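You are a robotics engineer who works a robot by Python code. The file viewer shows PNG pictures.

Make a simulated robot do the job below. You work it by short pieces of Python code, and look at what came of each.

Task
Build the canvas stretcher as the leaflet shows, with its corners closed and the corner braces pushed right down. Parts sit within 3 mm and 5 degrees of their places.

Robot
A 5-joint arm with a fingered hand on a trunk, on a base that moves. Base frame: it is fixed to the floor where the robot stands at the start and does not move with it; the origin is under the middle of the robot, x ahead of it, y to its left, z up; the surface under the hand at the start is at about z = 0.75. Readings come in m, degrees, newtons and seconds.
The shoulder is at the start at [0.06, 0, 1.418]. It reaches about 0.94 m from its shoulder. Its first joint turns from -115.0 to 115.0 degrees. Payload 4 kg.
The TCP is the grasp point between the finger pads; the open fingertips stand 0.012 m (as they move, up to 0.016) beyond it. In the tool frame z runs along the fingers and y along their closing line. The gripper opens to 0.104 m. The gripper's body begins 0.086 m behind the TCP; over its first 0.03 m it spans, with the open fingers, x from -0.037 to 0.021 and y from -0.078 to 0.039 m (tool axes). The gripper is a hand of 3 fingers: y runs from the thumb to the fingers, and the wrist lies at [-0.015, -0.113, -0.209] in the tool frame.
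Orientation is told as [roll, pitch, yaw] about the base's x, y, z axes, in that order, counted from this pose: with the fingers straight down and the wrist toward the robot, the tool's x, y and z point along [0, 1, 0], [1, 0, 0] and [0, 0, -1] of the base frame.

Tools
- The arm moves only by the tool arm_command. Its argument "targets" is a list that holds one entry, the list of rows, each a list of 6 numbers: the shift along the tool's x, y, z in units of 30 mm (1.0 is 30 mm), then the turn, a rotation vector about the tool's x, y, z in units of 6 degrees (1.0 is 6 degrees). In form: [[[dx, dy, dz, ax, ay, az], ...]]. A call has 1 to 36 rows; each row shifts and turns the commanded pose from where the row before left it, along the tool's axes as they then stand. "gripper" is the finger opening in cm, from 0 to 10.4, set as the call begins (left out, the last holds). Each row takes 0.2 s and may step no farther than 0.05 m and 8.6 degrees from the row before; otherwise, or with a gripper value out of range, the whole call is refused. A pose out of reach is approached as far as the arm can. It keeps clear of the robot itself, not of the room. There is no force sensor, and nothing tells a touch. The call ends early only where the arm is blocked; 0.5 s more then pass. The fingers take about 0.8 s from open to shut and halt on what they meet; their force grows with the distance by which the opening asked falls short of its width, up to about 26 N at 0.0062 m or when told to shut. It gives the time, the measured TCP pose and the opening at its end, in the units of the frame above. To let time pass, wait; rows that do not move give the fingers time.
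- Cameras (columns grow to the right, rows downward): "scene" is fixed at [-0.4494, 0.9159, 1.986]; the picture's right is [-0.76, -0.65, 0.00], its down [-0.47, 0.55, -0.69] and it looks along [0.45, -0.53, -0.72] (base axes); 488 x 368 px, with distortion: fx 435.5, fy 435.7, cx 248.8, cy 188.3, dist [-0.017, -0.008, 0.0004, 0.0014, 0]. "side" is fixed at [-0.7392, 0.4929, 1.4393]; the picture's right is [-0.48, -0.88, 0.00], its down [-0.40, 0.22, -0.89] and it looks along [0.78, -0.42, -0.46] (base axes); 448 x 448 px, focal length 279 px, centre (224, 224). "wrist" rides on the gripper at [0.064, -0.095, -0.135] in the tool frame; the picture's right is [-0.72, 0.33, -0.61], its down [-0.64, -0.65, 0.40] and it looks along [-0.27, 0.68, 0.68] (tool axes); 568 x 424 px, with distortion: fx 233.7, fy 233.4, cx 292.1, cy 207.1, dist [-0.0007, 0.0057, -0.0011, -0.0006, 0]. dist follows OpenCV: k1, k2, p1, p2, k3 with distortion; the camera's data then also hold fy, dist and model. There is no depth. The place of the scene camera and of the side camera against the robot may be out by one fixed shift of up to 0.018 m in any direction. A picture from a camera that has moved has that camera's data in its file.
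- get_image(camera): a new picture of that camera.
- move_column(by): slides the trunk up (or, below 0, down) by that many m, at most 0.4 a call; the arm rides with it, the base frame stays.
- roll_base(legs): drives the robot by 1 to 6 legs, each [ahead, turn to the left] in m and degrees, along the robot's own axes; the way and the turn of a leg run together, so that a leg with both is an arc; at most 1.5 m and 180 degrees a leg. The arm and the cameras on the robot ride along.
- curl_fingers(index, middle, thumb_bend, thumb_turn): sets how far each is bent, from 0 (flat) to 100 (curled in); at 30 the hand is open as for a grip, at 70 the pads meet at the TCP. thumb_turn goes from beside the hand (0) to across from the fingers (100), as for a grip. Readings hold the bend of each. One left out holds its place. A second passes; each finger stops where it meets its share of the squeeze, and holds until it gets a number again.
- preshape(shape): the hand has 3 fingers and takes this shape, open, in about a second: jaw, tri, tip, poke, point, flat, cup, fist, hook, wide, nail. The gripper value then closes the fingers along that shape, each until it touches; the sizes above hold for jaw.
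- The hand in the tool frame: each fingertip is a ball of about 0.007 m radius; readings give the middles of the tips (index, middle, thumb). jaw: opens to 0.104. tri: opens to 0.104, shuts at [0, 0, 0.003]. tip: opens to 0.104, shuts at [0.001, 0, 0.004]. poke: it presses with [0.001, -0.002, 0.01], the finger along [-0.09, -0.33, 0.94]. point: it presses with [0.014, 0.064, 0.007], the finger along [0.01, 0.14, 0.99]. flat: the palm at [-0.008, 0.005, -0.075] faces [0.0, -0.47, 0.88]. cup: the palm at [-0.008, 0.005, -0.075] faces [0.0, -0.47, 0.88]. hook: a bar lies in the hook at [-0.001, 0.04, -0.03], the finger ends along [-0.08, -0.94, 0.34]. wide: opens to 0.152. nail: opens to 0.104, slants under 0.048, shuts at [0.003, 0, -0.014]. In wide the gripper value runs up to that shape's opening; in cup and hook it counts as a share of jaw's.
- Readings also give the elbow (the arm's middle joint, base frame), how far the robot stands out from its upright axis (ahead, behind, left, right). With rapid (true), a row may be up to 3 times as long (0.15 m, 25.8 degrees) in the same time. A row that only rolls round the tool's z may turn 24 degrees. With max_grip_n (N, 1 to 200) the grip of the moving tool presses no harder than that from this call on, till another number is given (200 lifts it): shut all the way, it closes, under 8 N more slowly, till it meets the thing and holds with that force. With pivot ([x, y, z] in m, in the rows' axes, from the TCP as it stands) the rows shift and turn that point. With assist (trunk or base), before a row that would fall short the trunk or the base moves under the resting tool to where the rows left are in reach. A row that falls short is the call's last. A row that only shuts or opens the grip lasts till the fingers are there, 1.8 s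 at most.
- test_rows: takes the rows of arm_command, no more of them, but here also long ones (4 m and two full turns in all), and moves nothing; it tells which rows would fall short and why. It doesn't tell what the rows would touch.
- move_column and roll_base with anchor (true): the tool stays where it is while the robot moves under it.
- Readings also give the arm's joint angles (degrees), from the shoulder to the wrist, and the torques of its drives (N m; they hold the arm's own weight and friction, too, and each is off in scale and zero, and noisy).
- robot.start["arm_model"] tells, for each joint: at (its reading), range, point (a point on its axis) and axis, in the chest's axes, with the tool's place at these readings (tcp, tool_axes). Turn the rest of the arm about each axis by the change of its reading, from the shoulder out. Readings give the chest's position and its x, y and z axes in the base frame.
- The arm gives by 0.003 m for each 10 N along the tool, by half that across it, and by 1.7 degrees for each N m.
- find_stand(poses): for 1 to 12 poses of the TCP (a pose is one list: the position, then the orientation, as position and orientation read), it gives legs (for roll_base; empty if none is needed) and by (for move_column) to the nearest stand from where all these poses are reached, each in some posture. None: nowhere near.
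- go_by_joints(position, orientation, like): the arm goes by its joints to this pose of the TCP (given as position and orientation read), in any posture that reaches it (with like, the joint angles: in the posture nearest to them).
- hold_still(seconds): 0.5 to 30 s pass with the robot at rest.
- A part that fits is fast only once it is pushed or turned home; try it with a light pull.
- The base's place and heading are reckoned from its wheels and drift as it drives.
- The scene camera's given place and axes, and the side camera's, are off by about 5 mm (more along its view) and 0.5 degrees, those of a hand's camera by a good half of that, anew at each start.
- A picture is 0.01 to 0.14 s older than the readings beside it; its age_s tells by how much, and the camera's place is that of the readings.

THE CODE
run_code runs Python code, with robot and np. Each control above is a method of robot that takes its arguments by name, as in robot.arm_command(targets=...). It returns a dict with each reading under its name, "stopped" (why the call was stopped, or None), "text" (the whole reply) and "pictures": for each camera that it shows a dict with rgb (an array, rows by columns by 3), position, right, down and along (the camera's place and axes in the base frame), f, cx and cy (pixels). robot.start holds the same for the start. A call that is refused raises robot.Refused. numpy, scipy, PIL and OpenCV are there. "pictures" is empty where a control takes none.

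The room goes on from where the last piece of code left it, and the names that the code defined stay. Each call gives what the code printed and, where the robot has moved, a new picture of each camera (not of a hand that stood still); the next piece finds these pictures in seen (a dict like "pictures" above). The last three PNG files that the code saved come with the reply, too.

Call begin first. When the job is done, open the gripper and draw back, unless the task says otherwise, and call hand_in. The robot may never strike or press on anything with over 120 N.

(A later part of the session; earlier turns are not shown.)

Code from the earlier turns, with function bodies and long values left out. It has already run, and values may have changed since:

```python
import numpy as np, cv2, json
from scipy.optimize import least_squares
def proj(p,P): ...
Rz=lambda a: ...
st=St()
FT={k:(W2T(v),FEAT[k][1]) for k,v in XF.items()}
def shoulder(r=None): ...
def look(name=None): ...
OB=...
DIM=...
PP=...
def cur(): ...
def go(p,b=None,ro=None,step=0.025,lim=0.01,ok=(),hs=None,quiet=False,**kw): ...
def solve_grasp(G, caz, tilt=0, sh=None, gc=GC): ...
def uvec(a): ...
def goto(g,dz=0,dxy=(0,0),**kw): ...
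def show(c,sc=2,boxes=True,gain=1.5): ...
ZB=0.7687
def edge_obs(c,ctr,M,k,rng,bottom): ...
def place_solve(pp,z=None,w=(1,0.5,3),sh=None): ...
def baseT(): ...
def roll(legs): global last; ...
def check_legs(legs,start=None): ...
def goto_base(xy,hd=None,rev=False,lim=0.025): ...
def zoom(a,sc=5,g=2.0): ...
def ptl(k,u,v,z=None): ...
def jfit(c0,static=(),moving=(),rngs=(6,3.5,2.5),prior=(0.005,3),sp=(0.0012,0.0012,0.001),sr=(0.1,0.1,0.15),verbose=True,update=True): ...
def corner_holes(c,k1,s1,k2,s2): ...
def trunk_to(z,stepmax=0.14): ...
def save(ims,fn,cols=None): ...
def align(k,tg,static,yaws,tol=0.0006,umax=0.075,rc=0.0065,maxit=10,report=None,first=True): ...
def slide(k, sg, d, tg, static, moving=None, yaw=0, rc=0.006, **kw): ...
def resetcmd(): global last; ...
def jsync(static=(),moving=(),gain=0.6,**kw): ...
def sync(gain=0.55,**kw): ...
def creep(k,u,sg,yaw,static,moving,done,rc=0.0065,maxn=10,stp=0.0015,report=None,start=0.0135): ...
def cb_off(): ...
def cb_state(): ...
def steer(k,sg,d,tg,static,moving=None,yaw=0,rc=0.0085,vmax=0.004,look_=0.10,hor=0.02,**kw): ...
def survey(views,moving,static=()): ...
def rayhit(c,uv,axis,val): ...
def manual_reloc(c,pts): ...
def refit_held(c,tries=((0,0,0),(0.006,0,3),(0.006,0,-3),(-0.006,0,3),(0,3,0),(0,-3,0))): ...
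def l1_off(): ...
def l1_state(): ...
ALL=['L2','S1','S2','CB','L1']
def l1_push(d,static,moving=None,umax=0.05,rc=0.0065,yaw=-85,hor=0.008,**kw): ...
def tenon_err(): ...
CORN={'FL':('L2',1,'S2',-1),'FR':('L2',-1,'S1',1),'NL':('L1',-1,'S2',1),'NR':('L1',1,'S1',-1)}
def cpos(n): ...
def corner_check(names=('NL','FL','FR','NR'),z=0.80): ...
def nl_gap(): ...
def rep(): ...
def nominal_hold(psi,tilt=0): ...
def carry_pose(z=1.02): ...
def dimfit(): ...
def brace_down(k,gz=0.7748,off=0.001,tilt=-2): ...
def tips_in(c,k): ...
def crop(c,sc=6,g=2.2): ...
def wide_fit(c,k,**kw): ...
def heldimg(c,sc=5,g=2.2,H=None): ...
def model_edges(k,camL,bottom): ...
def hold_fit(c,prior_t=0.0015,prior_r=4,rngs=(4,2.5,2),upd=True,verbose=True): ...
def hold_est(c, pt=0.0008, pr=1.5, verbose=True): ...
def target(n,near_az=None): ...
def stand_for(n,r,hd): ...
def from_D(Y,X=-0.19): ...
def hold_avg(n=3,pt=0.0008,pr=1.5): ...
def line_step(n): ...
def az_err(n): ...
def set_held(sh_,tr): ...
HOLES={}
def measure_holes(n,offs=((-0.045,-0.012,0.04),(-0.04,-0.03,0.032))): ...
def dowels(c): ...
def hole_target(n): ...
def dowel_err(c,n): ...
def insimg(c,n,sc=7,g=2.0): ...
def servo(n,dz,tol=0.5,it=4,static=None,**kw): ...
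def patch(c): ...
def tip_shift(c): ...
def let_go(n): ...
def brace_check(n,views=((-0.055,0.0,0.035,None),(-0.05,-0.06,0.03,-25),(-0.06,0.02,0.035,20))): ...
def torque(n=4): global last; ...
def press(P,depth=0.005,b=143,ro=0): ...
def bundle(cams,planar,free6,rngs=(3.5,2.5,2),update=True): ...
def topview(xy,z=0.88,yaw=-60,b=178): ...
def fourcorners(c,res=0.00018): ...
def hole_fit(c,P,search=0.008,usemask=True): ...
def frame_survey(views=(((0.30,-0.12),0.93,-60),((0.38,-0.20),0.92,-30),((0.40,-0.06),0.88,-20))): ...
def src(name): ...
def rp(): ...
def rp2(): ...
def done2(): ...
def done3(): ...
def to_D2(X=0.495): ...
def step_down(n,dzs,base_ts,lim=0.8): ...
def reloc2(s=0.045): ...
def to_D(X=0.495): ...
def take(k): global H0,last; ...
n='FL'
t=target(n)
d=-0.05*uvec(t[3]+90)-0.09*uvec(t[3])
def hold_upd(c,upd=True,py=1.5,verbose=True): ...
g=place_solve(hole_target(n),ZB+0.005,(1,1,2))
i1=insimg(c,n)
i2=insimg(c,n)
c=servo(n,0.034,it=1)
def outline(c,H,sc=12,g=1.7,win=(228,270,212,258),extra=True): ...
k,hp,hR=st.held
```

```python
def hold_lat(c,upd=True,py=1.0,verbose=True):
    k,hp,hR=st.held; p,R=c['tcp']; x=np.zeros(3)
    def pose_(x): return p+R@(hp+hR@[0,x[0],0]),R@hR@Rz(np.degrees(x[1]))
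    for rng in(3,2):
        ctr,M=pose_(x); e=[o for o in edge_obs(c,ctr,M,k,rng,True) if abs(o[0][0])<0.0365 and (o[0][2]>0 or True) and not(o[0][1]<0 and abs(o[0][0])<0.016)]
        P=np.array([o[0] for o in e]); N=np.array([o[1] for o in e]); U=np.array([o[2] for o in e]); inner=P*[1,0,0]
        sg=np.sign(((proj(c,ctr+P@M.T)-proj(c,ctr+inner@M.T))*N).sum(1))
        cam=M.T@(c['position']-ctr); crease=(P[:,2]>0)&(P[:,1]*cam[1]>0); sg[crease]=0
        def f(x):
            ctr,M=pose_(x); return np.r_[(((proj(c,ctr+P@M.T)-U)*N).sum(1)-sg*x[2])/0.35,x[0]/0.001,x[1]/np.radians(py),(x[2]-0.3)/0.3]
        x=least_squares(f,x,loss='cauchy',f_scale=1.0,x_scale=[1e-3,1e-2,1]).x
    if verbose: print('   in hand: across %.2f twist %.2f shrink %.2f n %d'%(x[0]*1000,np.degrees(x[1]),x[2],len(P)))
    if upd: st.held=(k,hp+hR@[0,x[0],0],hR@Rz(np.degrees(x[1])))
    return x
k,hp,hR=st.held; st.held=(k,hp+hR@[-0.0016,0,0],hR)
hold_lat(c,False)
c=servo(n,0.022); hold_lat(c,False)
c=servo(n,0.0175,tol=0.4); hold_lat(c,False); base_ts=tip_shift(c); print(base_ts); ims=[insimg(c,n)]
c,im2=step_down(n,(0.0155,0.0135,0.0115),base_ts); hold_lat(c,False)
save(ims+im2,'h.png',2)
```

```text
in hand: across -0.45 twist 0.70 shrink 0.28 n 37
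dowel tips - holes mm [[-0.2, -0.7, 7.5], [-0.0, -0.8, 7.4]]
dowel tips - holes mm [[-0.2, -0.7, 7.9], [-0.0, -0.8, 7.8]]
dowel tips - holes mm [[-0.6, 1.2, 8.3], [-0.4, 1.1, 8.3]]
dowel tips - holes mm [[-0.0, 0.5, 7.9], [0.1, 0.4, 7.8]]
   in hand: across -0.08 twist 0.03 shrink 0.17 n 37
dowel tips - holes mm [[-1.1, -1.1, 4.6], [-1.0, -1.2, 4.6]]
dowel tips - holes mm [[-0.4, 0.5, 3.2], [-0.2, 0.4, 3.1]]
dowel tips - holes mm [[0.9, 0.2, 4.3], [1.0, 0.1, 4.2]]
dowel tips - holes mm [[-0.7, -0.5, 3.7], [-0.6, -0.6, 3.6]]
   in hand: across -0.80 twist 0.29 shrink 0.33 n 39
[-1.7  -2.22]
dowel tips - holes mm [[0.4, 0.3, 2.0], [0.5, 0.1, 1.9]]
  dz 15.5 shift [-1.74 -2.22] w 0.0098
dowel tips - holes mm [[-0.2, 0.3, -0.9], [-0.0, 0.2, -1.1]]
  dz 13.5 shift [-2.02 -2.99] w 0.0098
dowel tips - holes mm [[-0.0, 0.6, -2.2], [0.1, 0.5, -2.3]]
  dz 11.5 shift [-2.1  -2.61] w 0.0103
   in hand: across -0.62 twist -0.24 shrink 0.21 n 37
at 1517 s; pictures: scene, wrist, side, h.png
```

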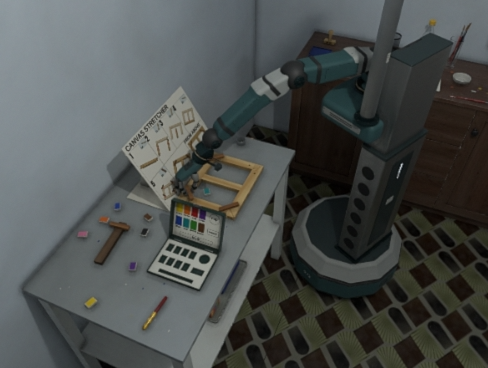

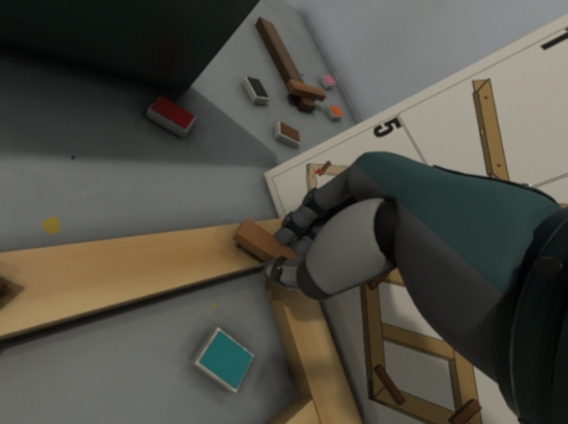

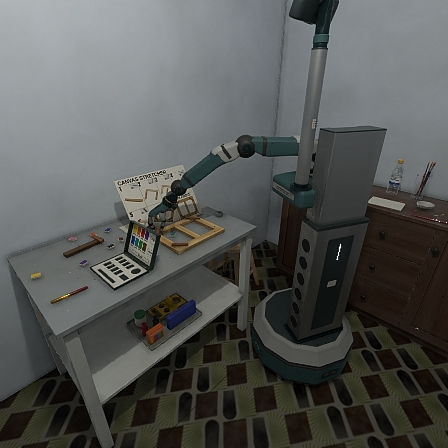

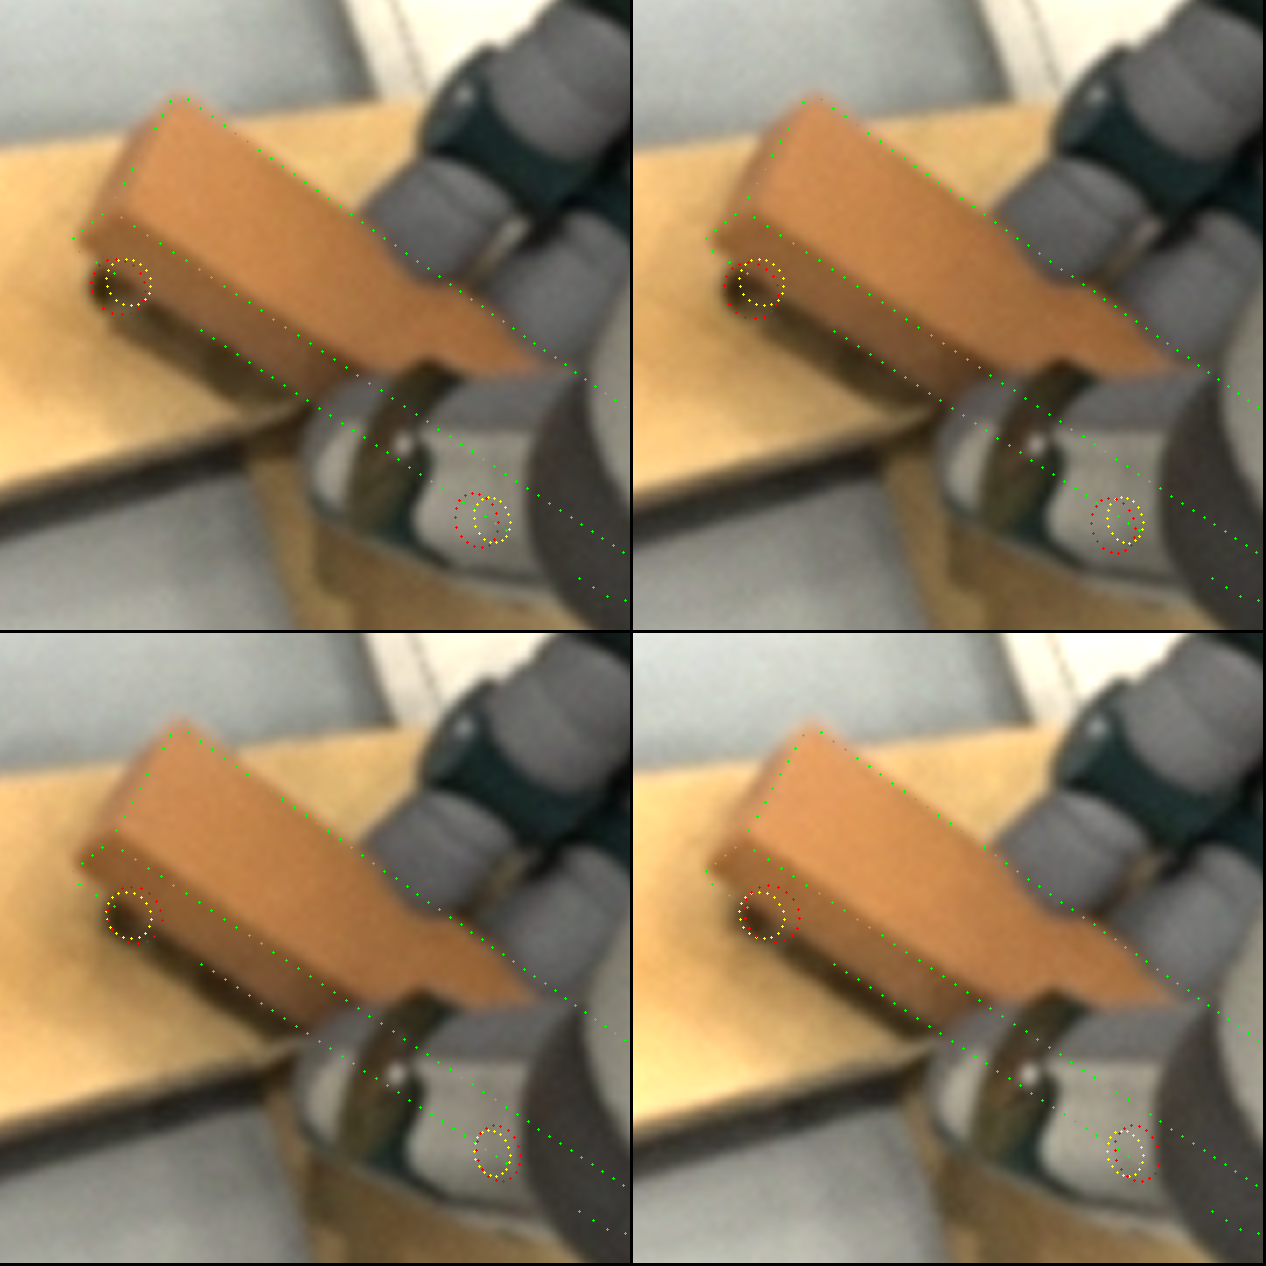

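```python
base_ts=tip_shift(c)
c,im2=step_down(n,(0.0098,0.008),base_ts); hold_lat(c,False)
save(im2,'h.png',2); print(torque())
```

```text
dowel tips - holes mm [[0.0, -0.6, -4.7], [0.1, -0.7, -4.8]]
  dz 9.8 shift [-2.05 -2.57] w 0.0103
dowel tips - holes mm [[0.9, 0.0, -6.1], [1.1, -0.1, -6.2]]
  dz 8.0 shift [-1.86 -2.93] w 0.0103
   in hand: across -0.13 twist -2.01 shrink 0.07 n 37
[ -0.2725 -24.89    -0.1625  -6.9375  -0.0175  -0.7     -0.015 ]
at 1520 s; pictures: scene, wrist, side, h.png
```

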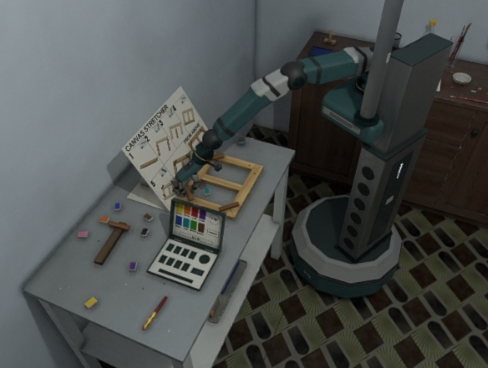

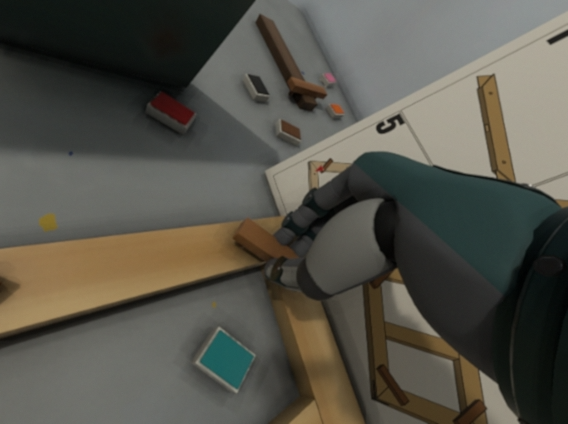

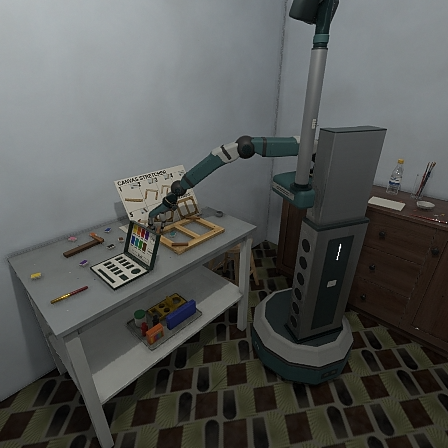

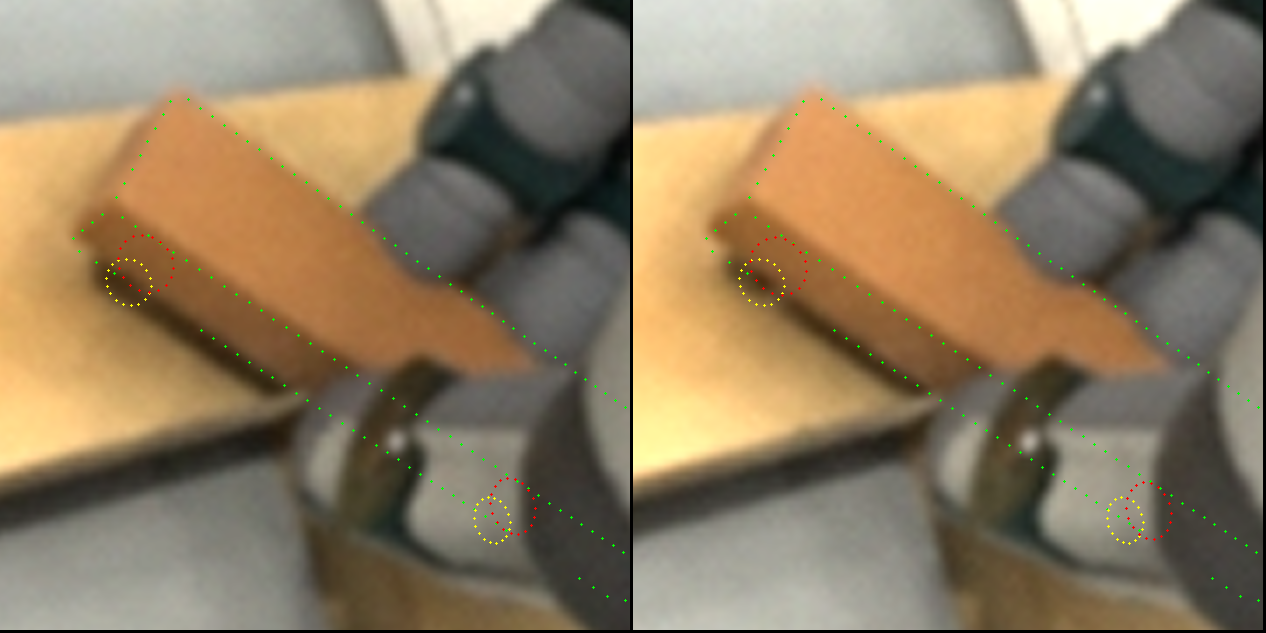

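```python
c=jfit(look(),['CB'],['S2','L2'],update=False)
base_ts=tip_shift(c)
c,im2=step_down(n,(0.006,0.004),base_ts,1.0); hold_lat(c,False)
c=jfit(look(),['CB'],['S2','L2'],update=False)
save(im2,'h.png',2); print(torque())
```

```text
cam [-1.3  0.5  0.1] lm 10 | CB n7 h0 m0.09; S2 n68 h0 m0.09 (0.4257 0.0733 -179.66); L2 n38 h0 m0.06 (0.5284 -0.0576 90.58);
dowel tips - holes mm [[0.0, 0.7, -8.5], [0.2, 0.6, -8.6]]
  dz 6.0 shift [-1.89 -2.27] w 0.0103
dowel tips - holes mm [[-0.2, -0.4, -10.5], [-0.0, -0.5, -10.6]]
  dz 4.0 shift [-1.03 -1.83] w 0.0103
   in hand: across -0.86 twist 0.12 shrink 0.15 n 30
cam [-0.9  0.   0.7] lm 10 | CB n7 h0 m0.25; S2 n65 h0 m0.11 (0.4258 0.0733 -179.59); L2 n38 h0 m0.07 (0.5283 -0.0576 90.58);
[ -0.275  -24.82    -0.175   -6.7125  -0.025   -0.5475  -0.04  ]
at 1522 s; pictures: scene, wrist, side, h.png
```

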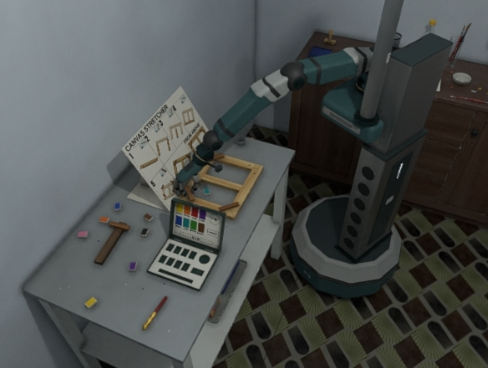

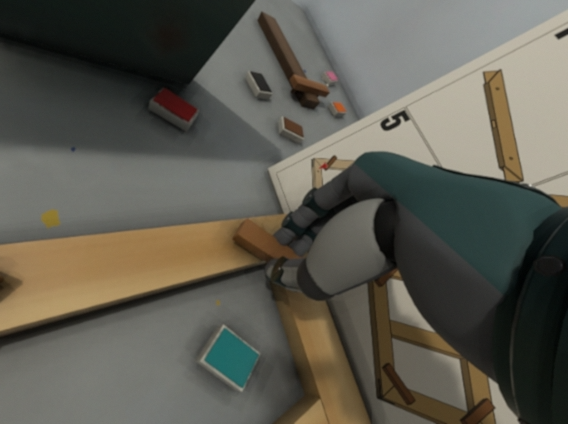

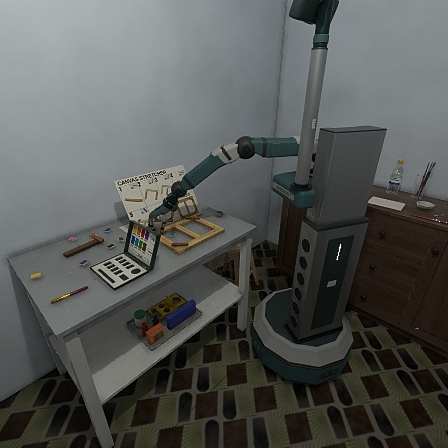

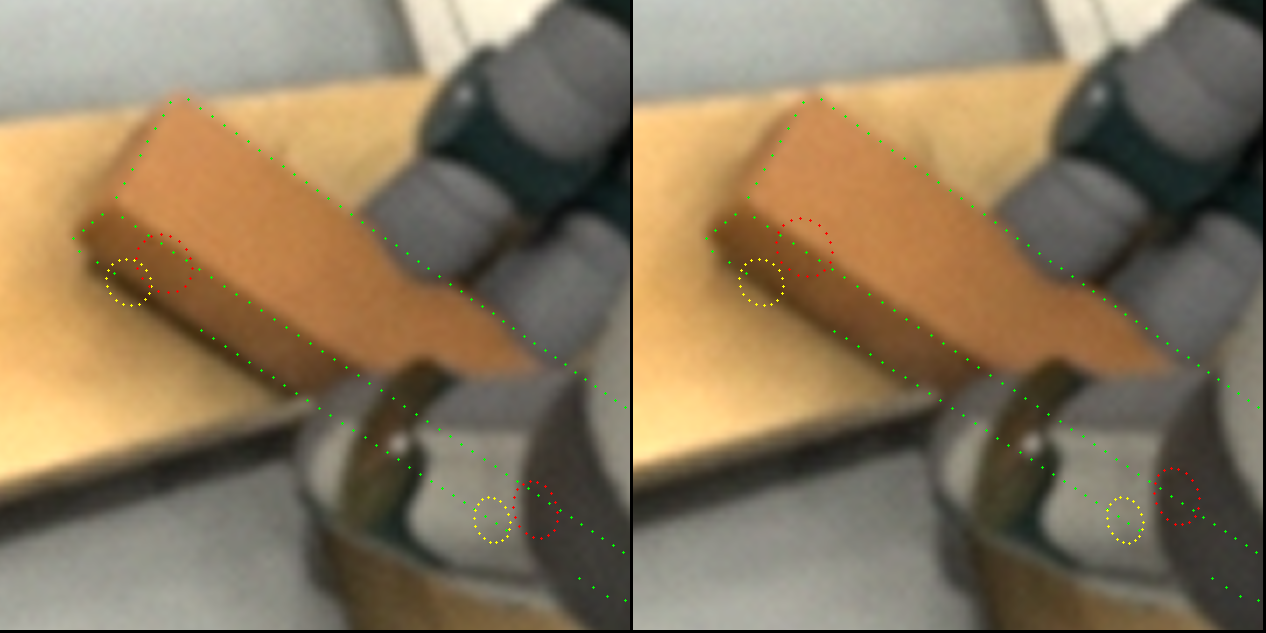

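```python
c,im2=step_down(n,(0.002,0.0005),tip_shift(c),1.5); print(torque())
let_go(n)
c=jsync(['CB'],['S2','L2'],update=False)
F,ims,cs=brace_check(n,views=((-0.03,-0.05,0.035,None),(-0.02,-0.08,0.03,-15),(-0.04,-0.04,0.045,15),(0.0,-0.06,0.04,0)))
out,cs2=bundle(cs,['S2','L2','CB'],['B2'],update=False)
save(ims,'h.png',2)
```

```text
dowel tips - holes mm [[-0.2, 0.1, -11.9], [-0.1, -0.0, -12.0]]
  dz 2.0 shift [-1.76 -1.36] w 0.0107
  brace moved in the grip
[ -0.2475 -24.79    -0.3375  -6.9125  -0.0175  -0.6725  -0.0125]
cam [-0.3  1.3  0.1] lm 10 | CB n10 h0 m0.08; S2 n75 h0 m0.13 (0.4238 0.0733 -179.55); L2 n49 h0 m0.17 (0.5286 -0.0561 90.50);
B2 [0.5088 0.0553 0.7742] ang 136.47 tilt [-0.61 -0.04] n 457 0 med 0.10 sd [0.09 0.09 0.1  0.31 0.3  0.22]
  gap under end +1: 0.21 mm
  gap under end -1: 0.78 mm
B2 [0.5083 0.0551 0.7744] ang 136.68 gaps mm [0.57, 0.9] roll 0.1
at 1532 s; pictures: scene, wrist, side, h.png
```

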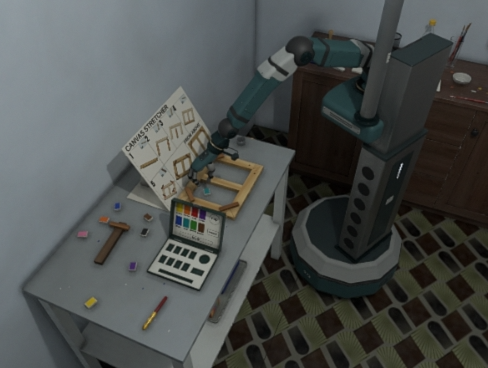

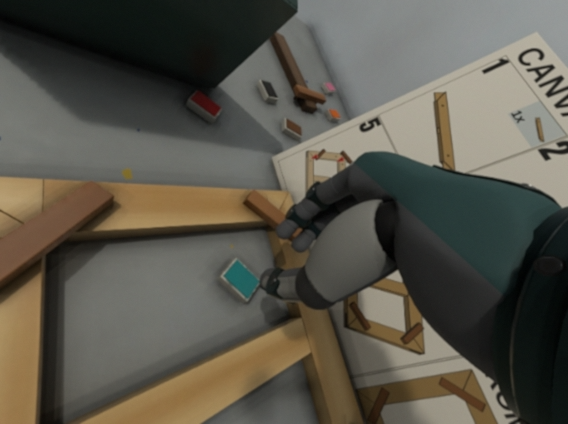

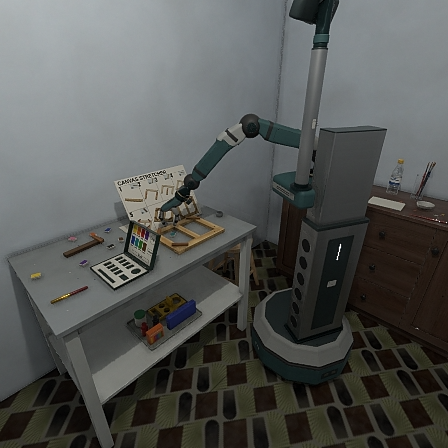

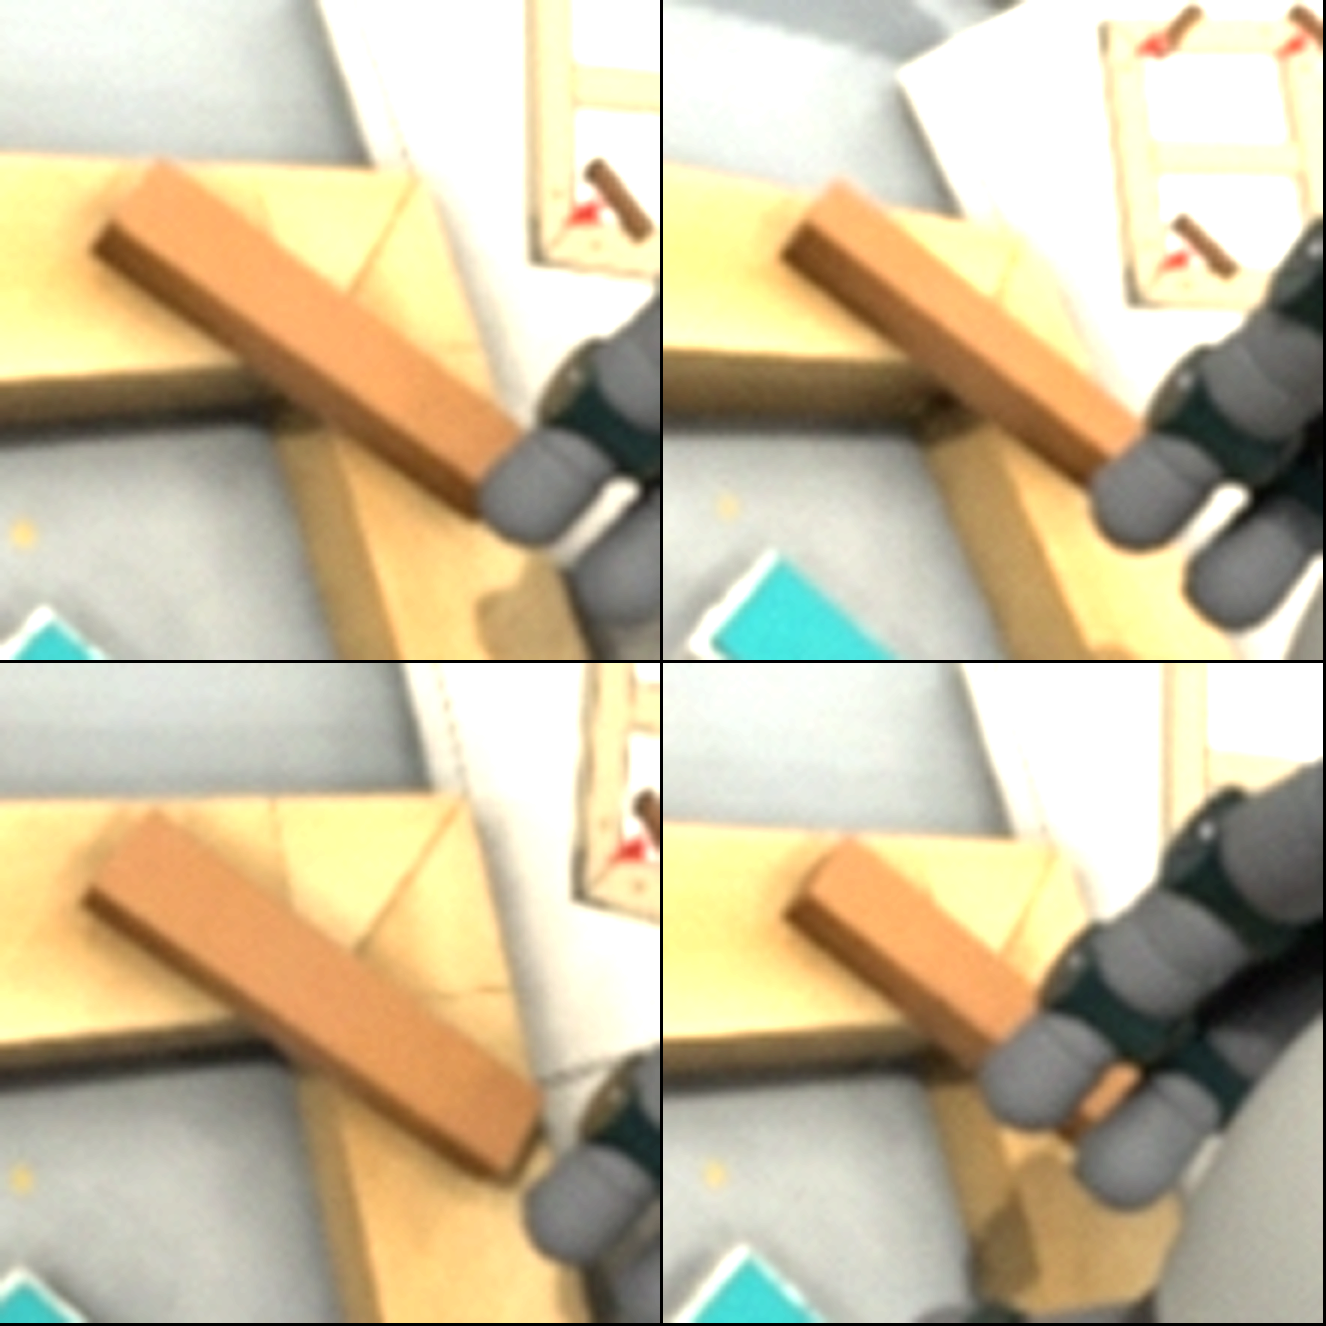

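```python
PP['B2']=[0.5085,0.0552,136.6]
p,b_,ro=cur(); go(p+[-0.03,-0.03,0.05],quiet=True)
go([0.40,-0.215,0.87],146,0,quiet=True); c=jsync(['CB'],['L1','S1','L2','S2'],update=False); corner_holes(c,*CORN['NR']); i1=show(c,2)
go([0.40,-0.25,0.84],146,0,quiet=True); c=jsync(ALL); corner_holes(c,*CORN['NR'])
go([0.36,-0.16,0.90],146,0,quiet=True)
trunk_to(1.229); resetcmd(); carry_pose(); print(baseT(),shoulder())
save([i1],'v.png')
```

```text
cam [-1.   1.4 -0.4] lm 30 | CB n94 h0 m0.10; L1 n144 h1 m0.16 (0.3251 -0.0595 -89.58); S1 n84 h1 m0.16 (0.4284 -0.1903 0.39); L2 n113 h0 m0.26 (0.5282 -0.0564 90.51); S2 n103 h0 m0.15 (0.4263 0.0732 -179.62);
L1 S1 holes [ 0.3258 -0.1535] [ 0.3645 -0.1907] d [-38.23  37.55] dist 53.59
cam [-1.   1.6 -0.6] lm 23 | L2 n131 h0 m0.55; S1 n103 h1 m0.27; S2 n37 h0 m0.13; CB n92 h0 m0.10; L1 n98 h1 m0.29;
L1 S1 holes [ 0.3259 -0.1537] [ 0.3645 -0.1908] d [-38.26  37.58] dist 53.63
chest z 1.2267 None
reset None [0. 0. 0.] [0. 0. 0.]
(array([-0.0666, -0.4657]), np.float64(-27.003716398136856)) [-0.0133 -0.493   1.2267]
at 1551 s; pictures: scene, wrist, side, v.png
```

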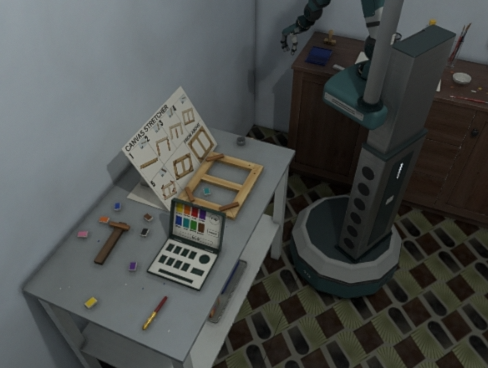

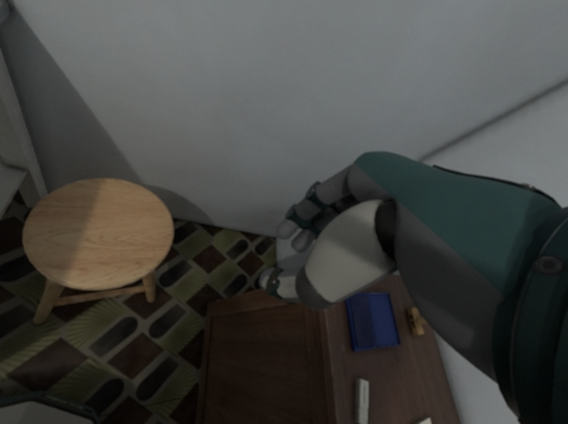

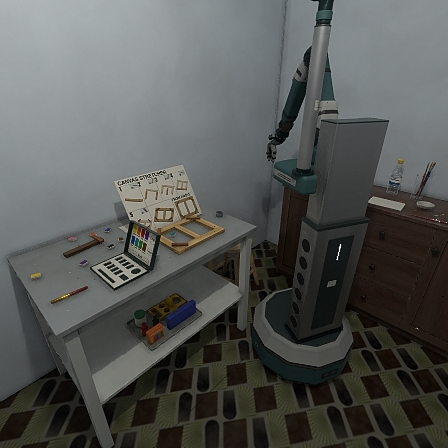

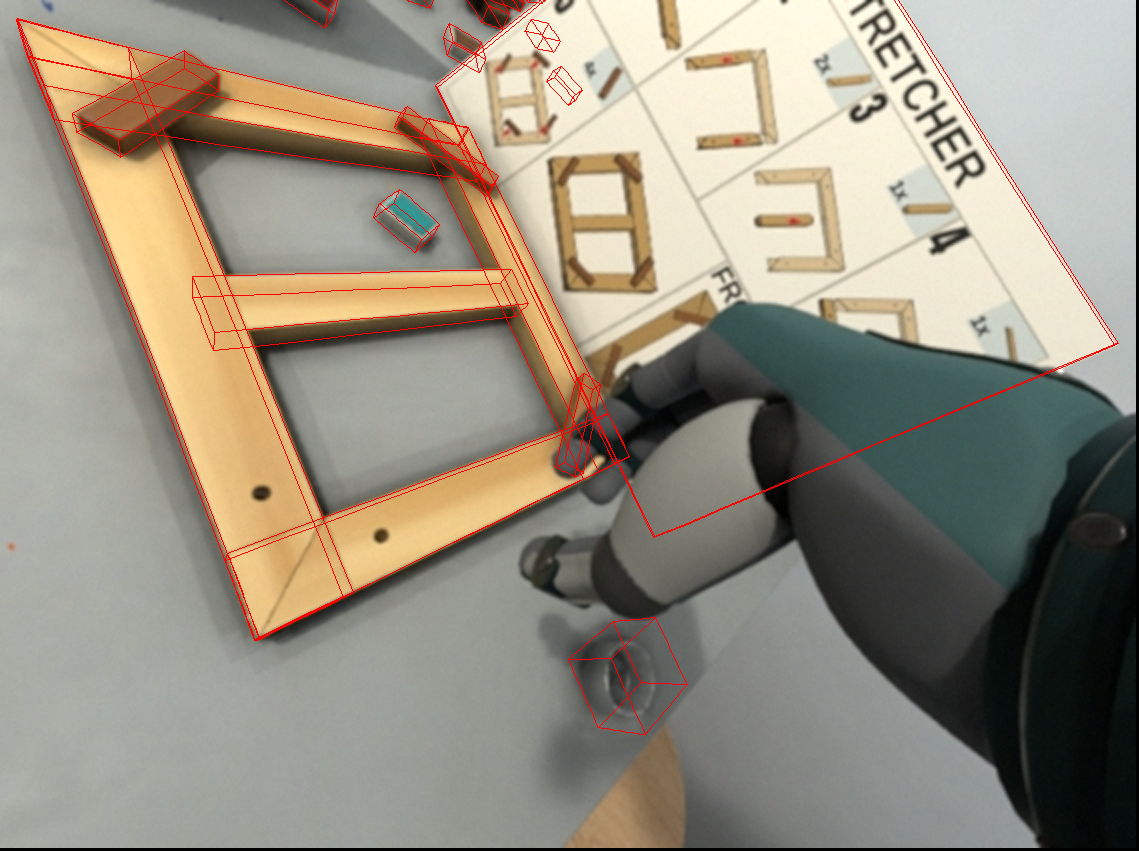

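```python
b,h=baseT(); L=(-0.19-b[0])/np.cos(np.radians(h)); print(check_legs([(L,0)])); roll([(L,0)]); resetcmd()
goto_base((-0.19,0.35),None,False); resetcmd()
c=to_D()
k='B3'
g=solve_grasp(ptl(k,0.001,0,0.7746),PP[k][2]-90,0.5); print(g['q'],shoulder()); d=g['p']+g['R']@[-0.015,-0.113,-0.209]-shoulder(); print(np.linalg.norm(d))
save([show(c,2)],'v.png')
```

```text
({'base-FR': 0.054}, array([-0.19 , -0.403]), np.float64(-27.0))
base [-0.19  -0.402] -26.9
reset None [ 0.2 -0.1 -0.1] [0. 0. 0.]
plan [[0.0, 116.867], [0.751, 0.0]] ({}, array([-0.19,  0.35]), np.float64(90.0))
base [-0.191 -0.401] 89.2
base [-0.18   0.371] 88.6
reset None [-0.  -0.5 -0.1] [ 0.  -0.   0.1]
plan [[0.0, 2.237], [0.63, 0.0], [0.0, -90.88]] ({}, array([-0.19,  1.  ]), np.float64(0.0))
base [-0.179  0.37 ] 90.9
base [-0.188  1.011] 90.2
base [-0.189  1.008] 0.4
reset None [-0.1 -0.3  0. ] [-0.  -0.   0.1]
plan [[0.0, -1.279], [0.519, 0.0], [0.0, 0.854]] ({}, array([0.33, 1.  ]), np.float64(0.0))
base [-0.189  1.008] -1.0
base [0.339 1.003] -0.7
reloc failed 2
reloc failed 0
reloc failed 0
reset None [-0.2  0.4 -0.2] [0. 0. 0.]
Traceback (most recent call last):
  File "code214", line 3, in <module>
    c=to_D()
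  File "code198", line 11, in to_D
    goto_base((0.33,1.0),0,False); c=reloc2(); return to_D2(X)
                                     ~~~~~~^^
  File "code198", line 7, in reloc2
    if c['n']<8: view(c); raise RuntimeError('reloc')
                          ^^^^^^^^^^^^^^^^^^^^^^^^^^^
RuntimeError: reloc
at 1586 s; pictures: scene, wrist, side, a.png
```

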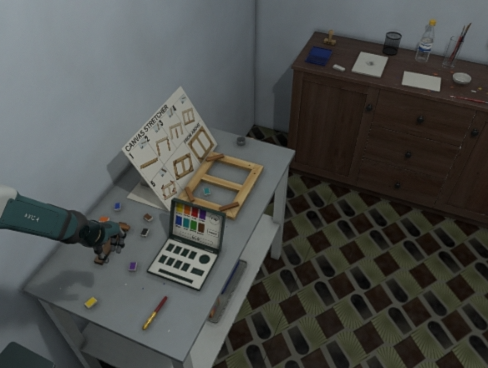

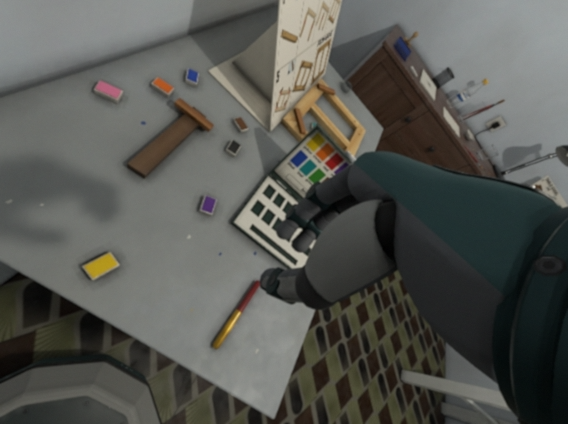

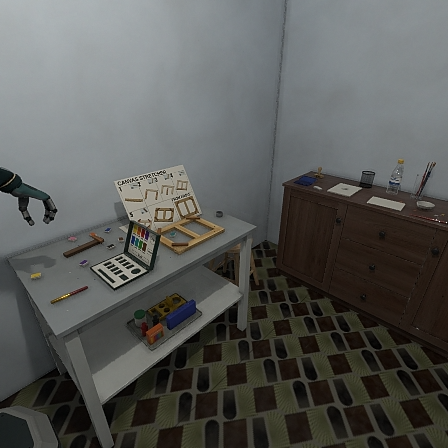

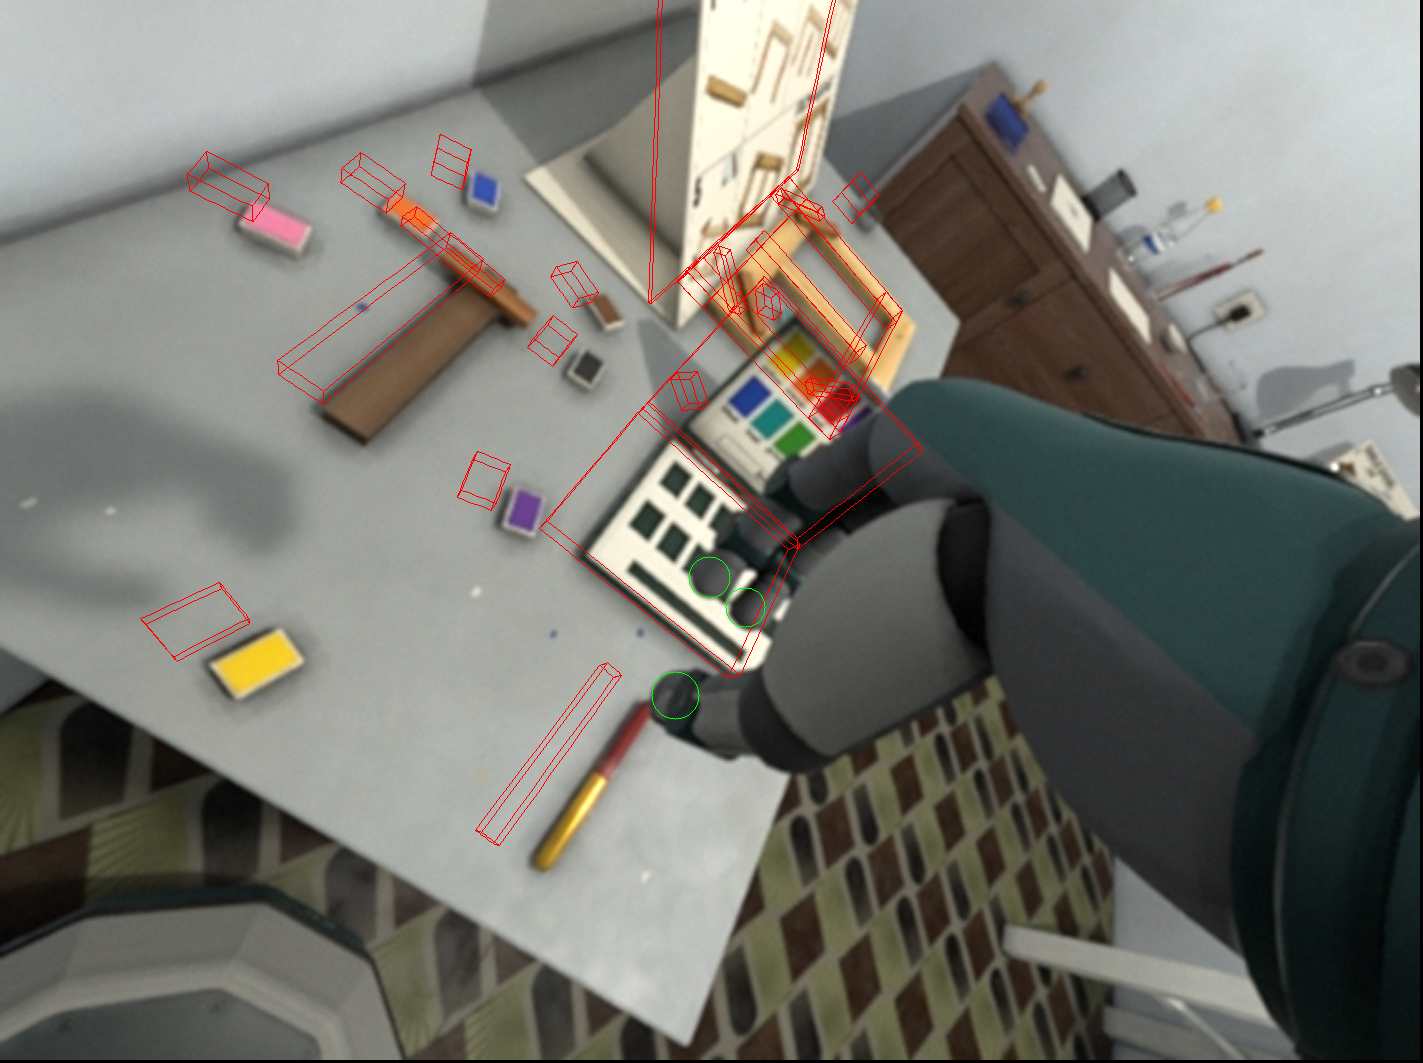

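```python
src('manual_reloc'); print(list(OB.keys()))
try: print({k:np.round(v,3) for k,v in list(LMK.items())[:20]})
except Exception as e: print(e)
src('feats')
```

```text
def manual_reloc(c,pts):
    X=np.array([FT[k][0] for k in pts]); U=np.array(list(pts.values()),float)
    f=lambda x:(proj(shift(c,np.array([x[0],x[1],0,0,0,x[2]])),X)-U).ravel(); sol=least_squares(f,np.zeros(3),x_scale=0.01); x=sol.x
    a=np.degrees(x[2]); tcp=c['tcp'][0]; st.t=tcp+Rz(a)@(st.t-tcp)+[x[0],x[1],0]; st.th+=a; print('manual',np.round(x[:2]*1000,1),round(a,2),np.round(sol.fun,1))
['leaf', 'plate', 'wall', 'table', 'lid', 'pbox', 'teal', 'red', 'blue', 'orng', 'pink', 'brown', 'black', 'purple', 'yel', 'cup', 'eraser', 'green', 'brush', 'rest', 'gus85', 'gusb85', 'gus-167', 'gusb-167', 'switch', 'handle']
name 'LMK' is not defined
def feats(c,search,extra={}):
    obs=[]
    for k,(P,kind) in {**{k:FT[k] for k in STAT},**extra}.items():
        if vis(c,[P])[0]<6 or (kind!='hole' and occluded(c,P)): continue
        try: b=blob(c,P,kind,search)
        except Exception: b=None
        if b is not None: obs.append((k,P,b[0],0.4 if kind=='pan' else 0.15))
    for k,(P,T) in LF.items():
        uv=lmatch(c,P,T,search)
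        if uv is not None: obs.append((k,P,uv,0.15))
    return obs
at 1586 s; pictures: none, as the robot has not moved
```

```python
print(list(FT.keys()))
c=look(); s=2.5
manual_reloc(c,{'yel':(257/s,663/s),'pink':(278/s,227/s),'blue':(485/s,188/s),'purple':(525/s,510/s)})
c=reloc2(0.012); print(baseT())
b,h=baseT()
if abs(b[1]-1.005)>0.015:
    goto_base((0.40,1.005),0,False); c=reloc2(0.015)
c=to_D2()
k='B3'
g=solve_grasp(ptl(k,0.001,0,0.7746),PP[k][2]-90,0.5); print(g['q'],g['psi'],shoulder()); d=g['p']+g['R']@[-0.015,-0.113,-0.209]-shoulder(); print(np.linalg.norm(d))
save([show(c,2)],'v.png')
```

```text
['L1a', 'L1b', 'L2a', 'L2b', 'S1a', 'S1b', 'S2a', 'S2b', 'b1', 'b2', 'b3', 'blue', 'brown', 'o1', 'o2', 'orng', 'pink', 'purple', 'red', 'teal', 'w1', 'w2', 'w3', 'y1', 'y2', 'yel']
manual [37.8 -0. ] 0.01 [ 0.5 -0.4 -0.4 -0.7 -0.1  1.1 -0.4  0.6]
reloc [-1.4 -1.  -0.9] [-0.04  0.06 -0.22] 22 0.15
reloc [ 0.3  0.2 -0.9] [-0.07  0.11 -0.03] 23 0.16
reset None [0. 0. 0.] [0. 0. 0.]
(array([0.3753, 1.0021]), np.float64(-0.9314556879066931))
[0.3753 1.0021] -0.9314556879066931
({'base-wall': 0.046}, array([0.495, 1.   ]), np.float64(-0.9))
base [0.496 1.001] -1.0
reloc [-0.9  0.8 -0.5] [ 0.03  0.01 -0.06] 10 0.1
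reloc [ 0.  -0.  -0.5] [0.03 0.01 0.01] 10 0.06
reset None [ 0.1 -0.3  0.2] [ 0.2  -0.09  0.09]
(array([0.4961, 1.0017]), np.float64(-1.0579226646007154))
[81.249  83.6381  0.     54.5115  0.      5.3467  1.5361] -1.2341610073400773 [0.5561 1.0006 1.2269]
0.6516317762546414
at 1590 s; pictures: scene, wrist, side, v.png
```

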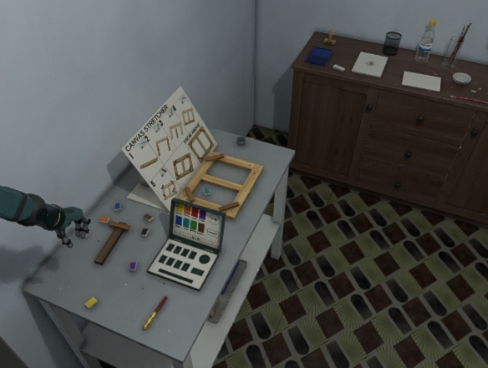

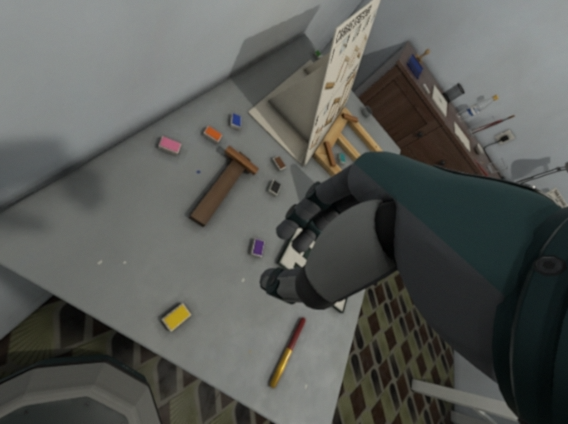

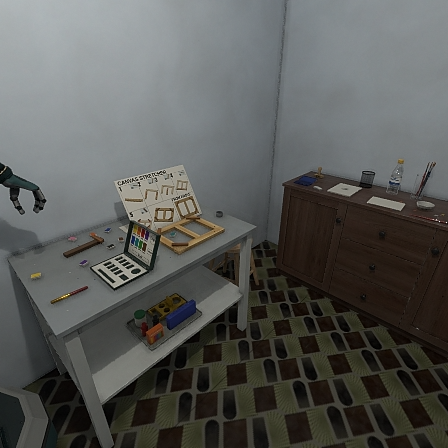

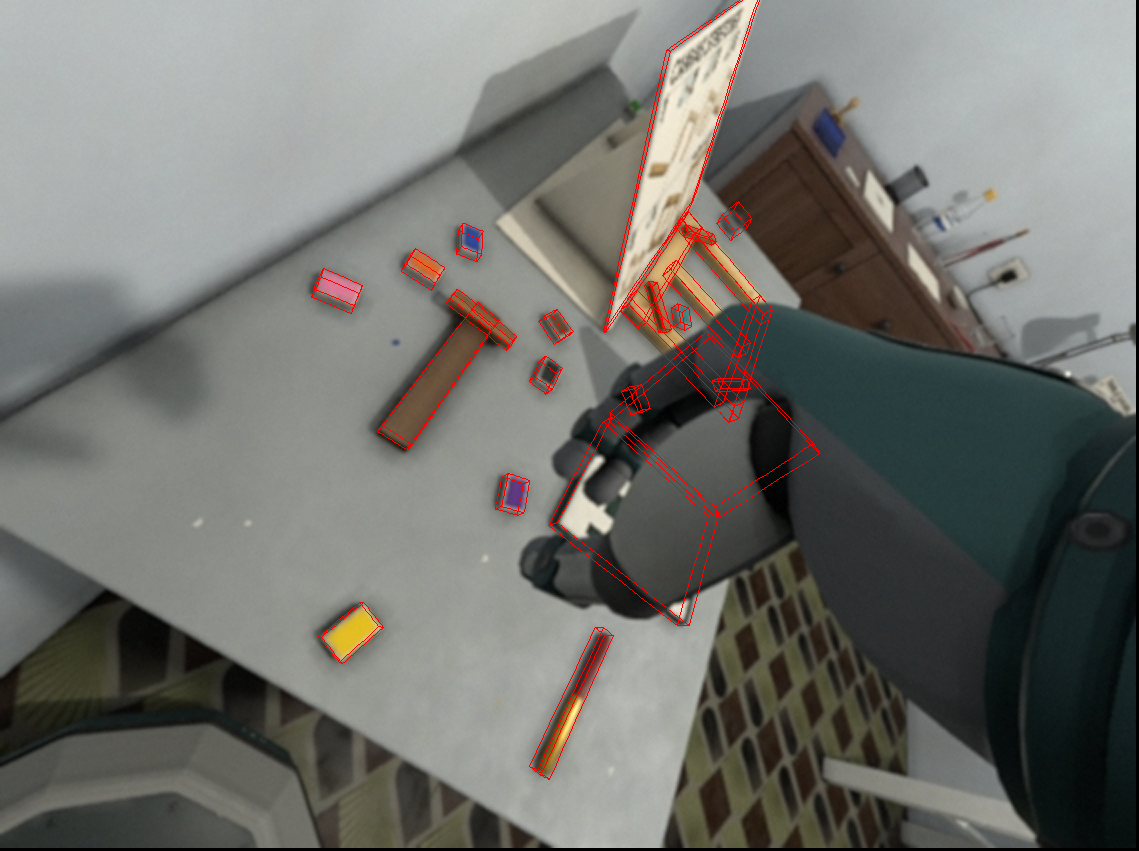

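```python
c,g=brace_down(k,gz=0.7746,tilt=0.5); PRE=list(PP[k])
im=show(c,5,False,2.2)
save([im[180*5:310*5,200*5:340*5]],'h.png')
```

```text
psi -1.2 lean 0.9 [81.249  83.6381  0.     54.5115  0.      5.3467  1.5361]
cam [2.  1.  0.4] lm 5 | B3 n54 h0 m0.19 (0.6667 0.2909 5.99);
cam [2.3 0.9 1.3] lm 3 | B3 n60 h0 m0.27;
cam [2. 0. 1.] lm 3 | B3 n58 h0 m0.21;
[-0.1 -0.7  0.3]
cam [ 2.  -0.1  1.4] lm 3 | B3 n42 h0 m0.13;
[-0.  -0.6  0.1]
at [0.6686 0.291  0.7782] b 143.5 ro 2.1 err mm [-1.3  0.9 -0.7] deg [-0.1 -0.1  0. ] w 0.0237 {'rest': (-0.0007, 'mtip'), 'B3': (0.0031, 'ttip')}
cam [2.2 1.4 1.3] lm 3 | B3 n44 h0 m0.19;
[0.5 0.2 1.3]
tips in brace [[8.4, -18.6, 3.2], [-8.8, -18.8, 2.7], [3.0, 21.2, 3.9]] [61.0, 61.0, 61.0, 100.0]
at 1598 s; pictures: scene, wrist, side, h.png
```

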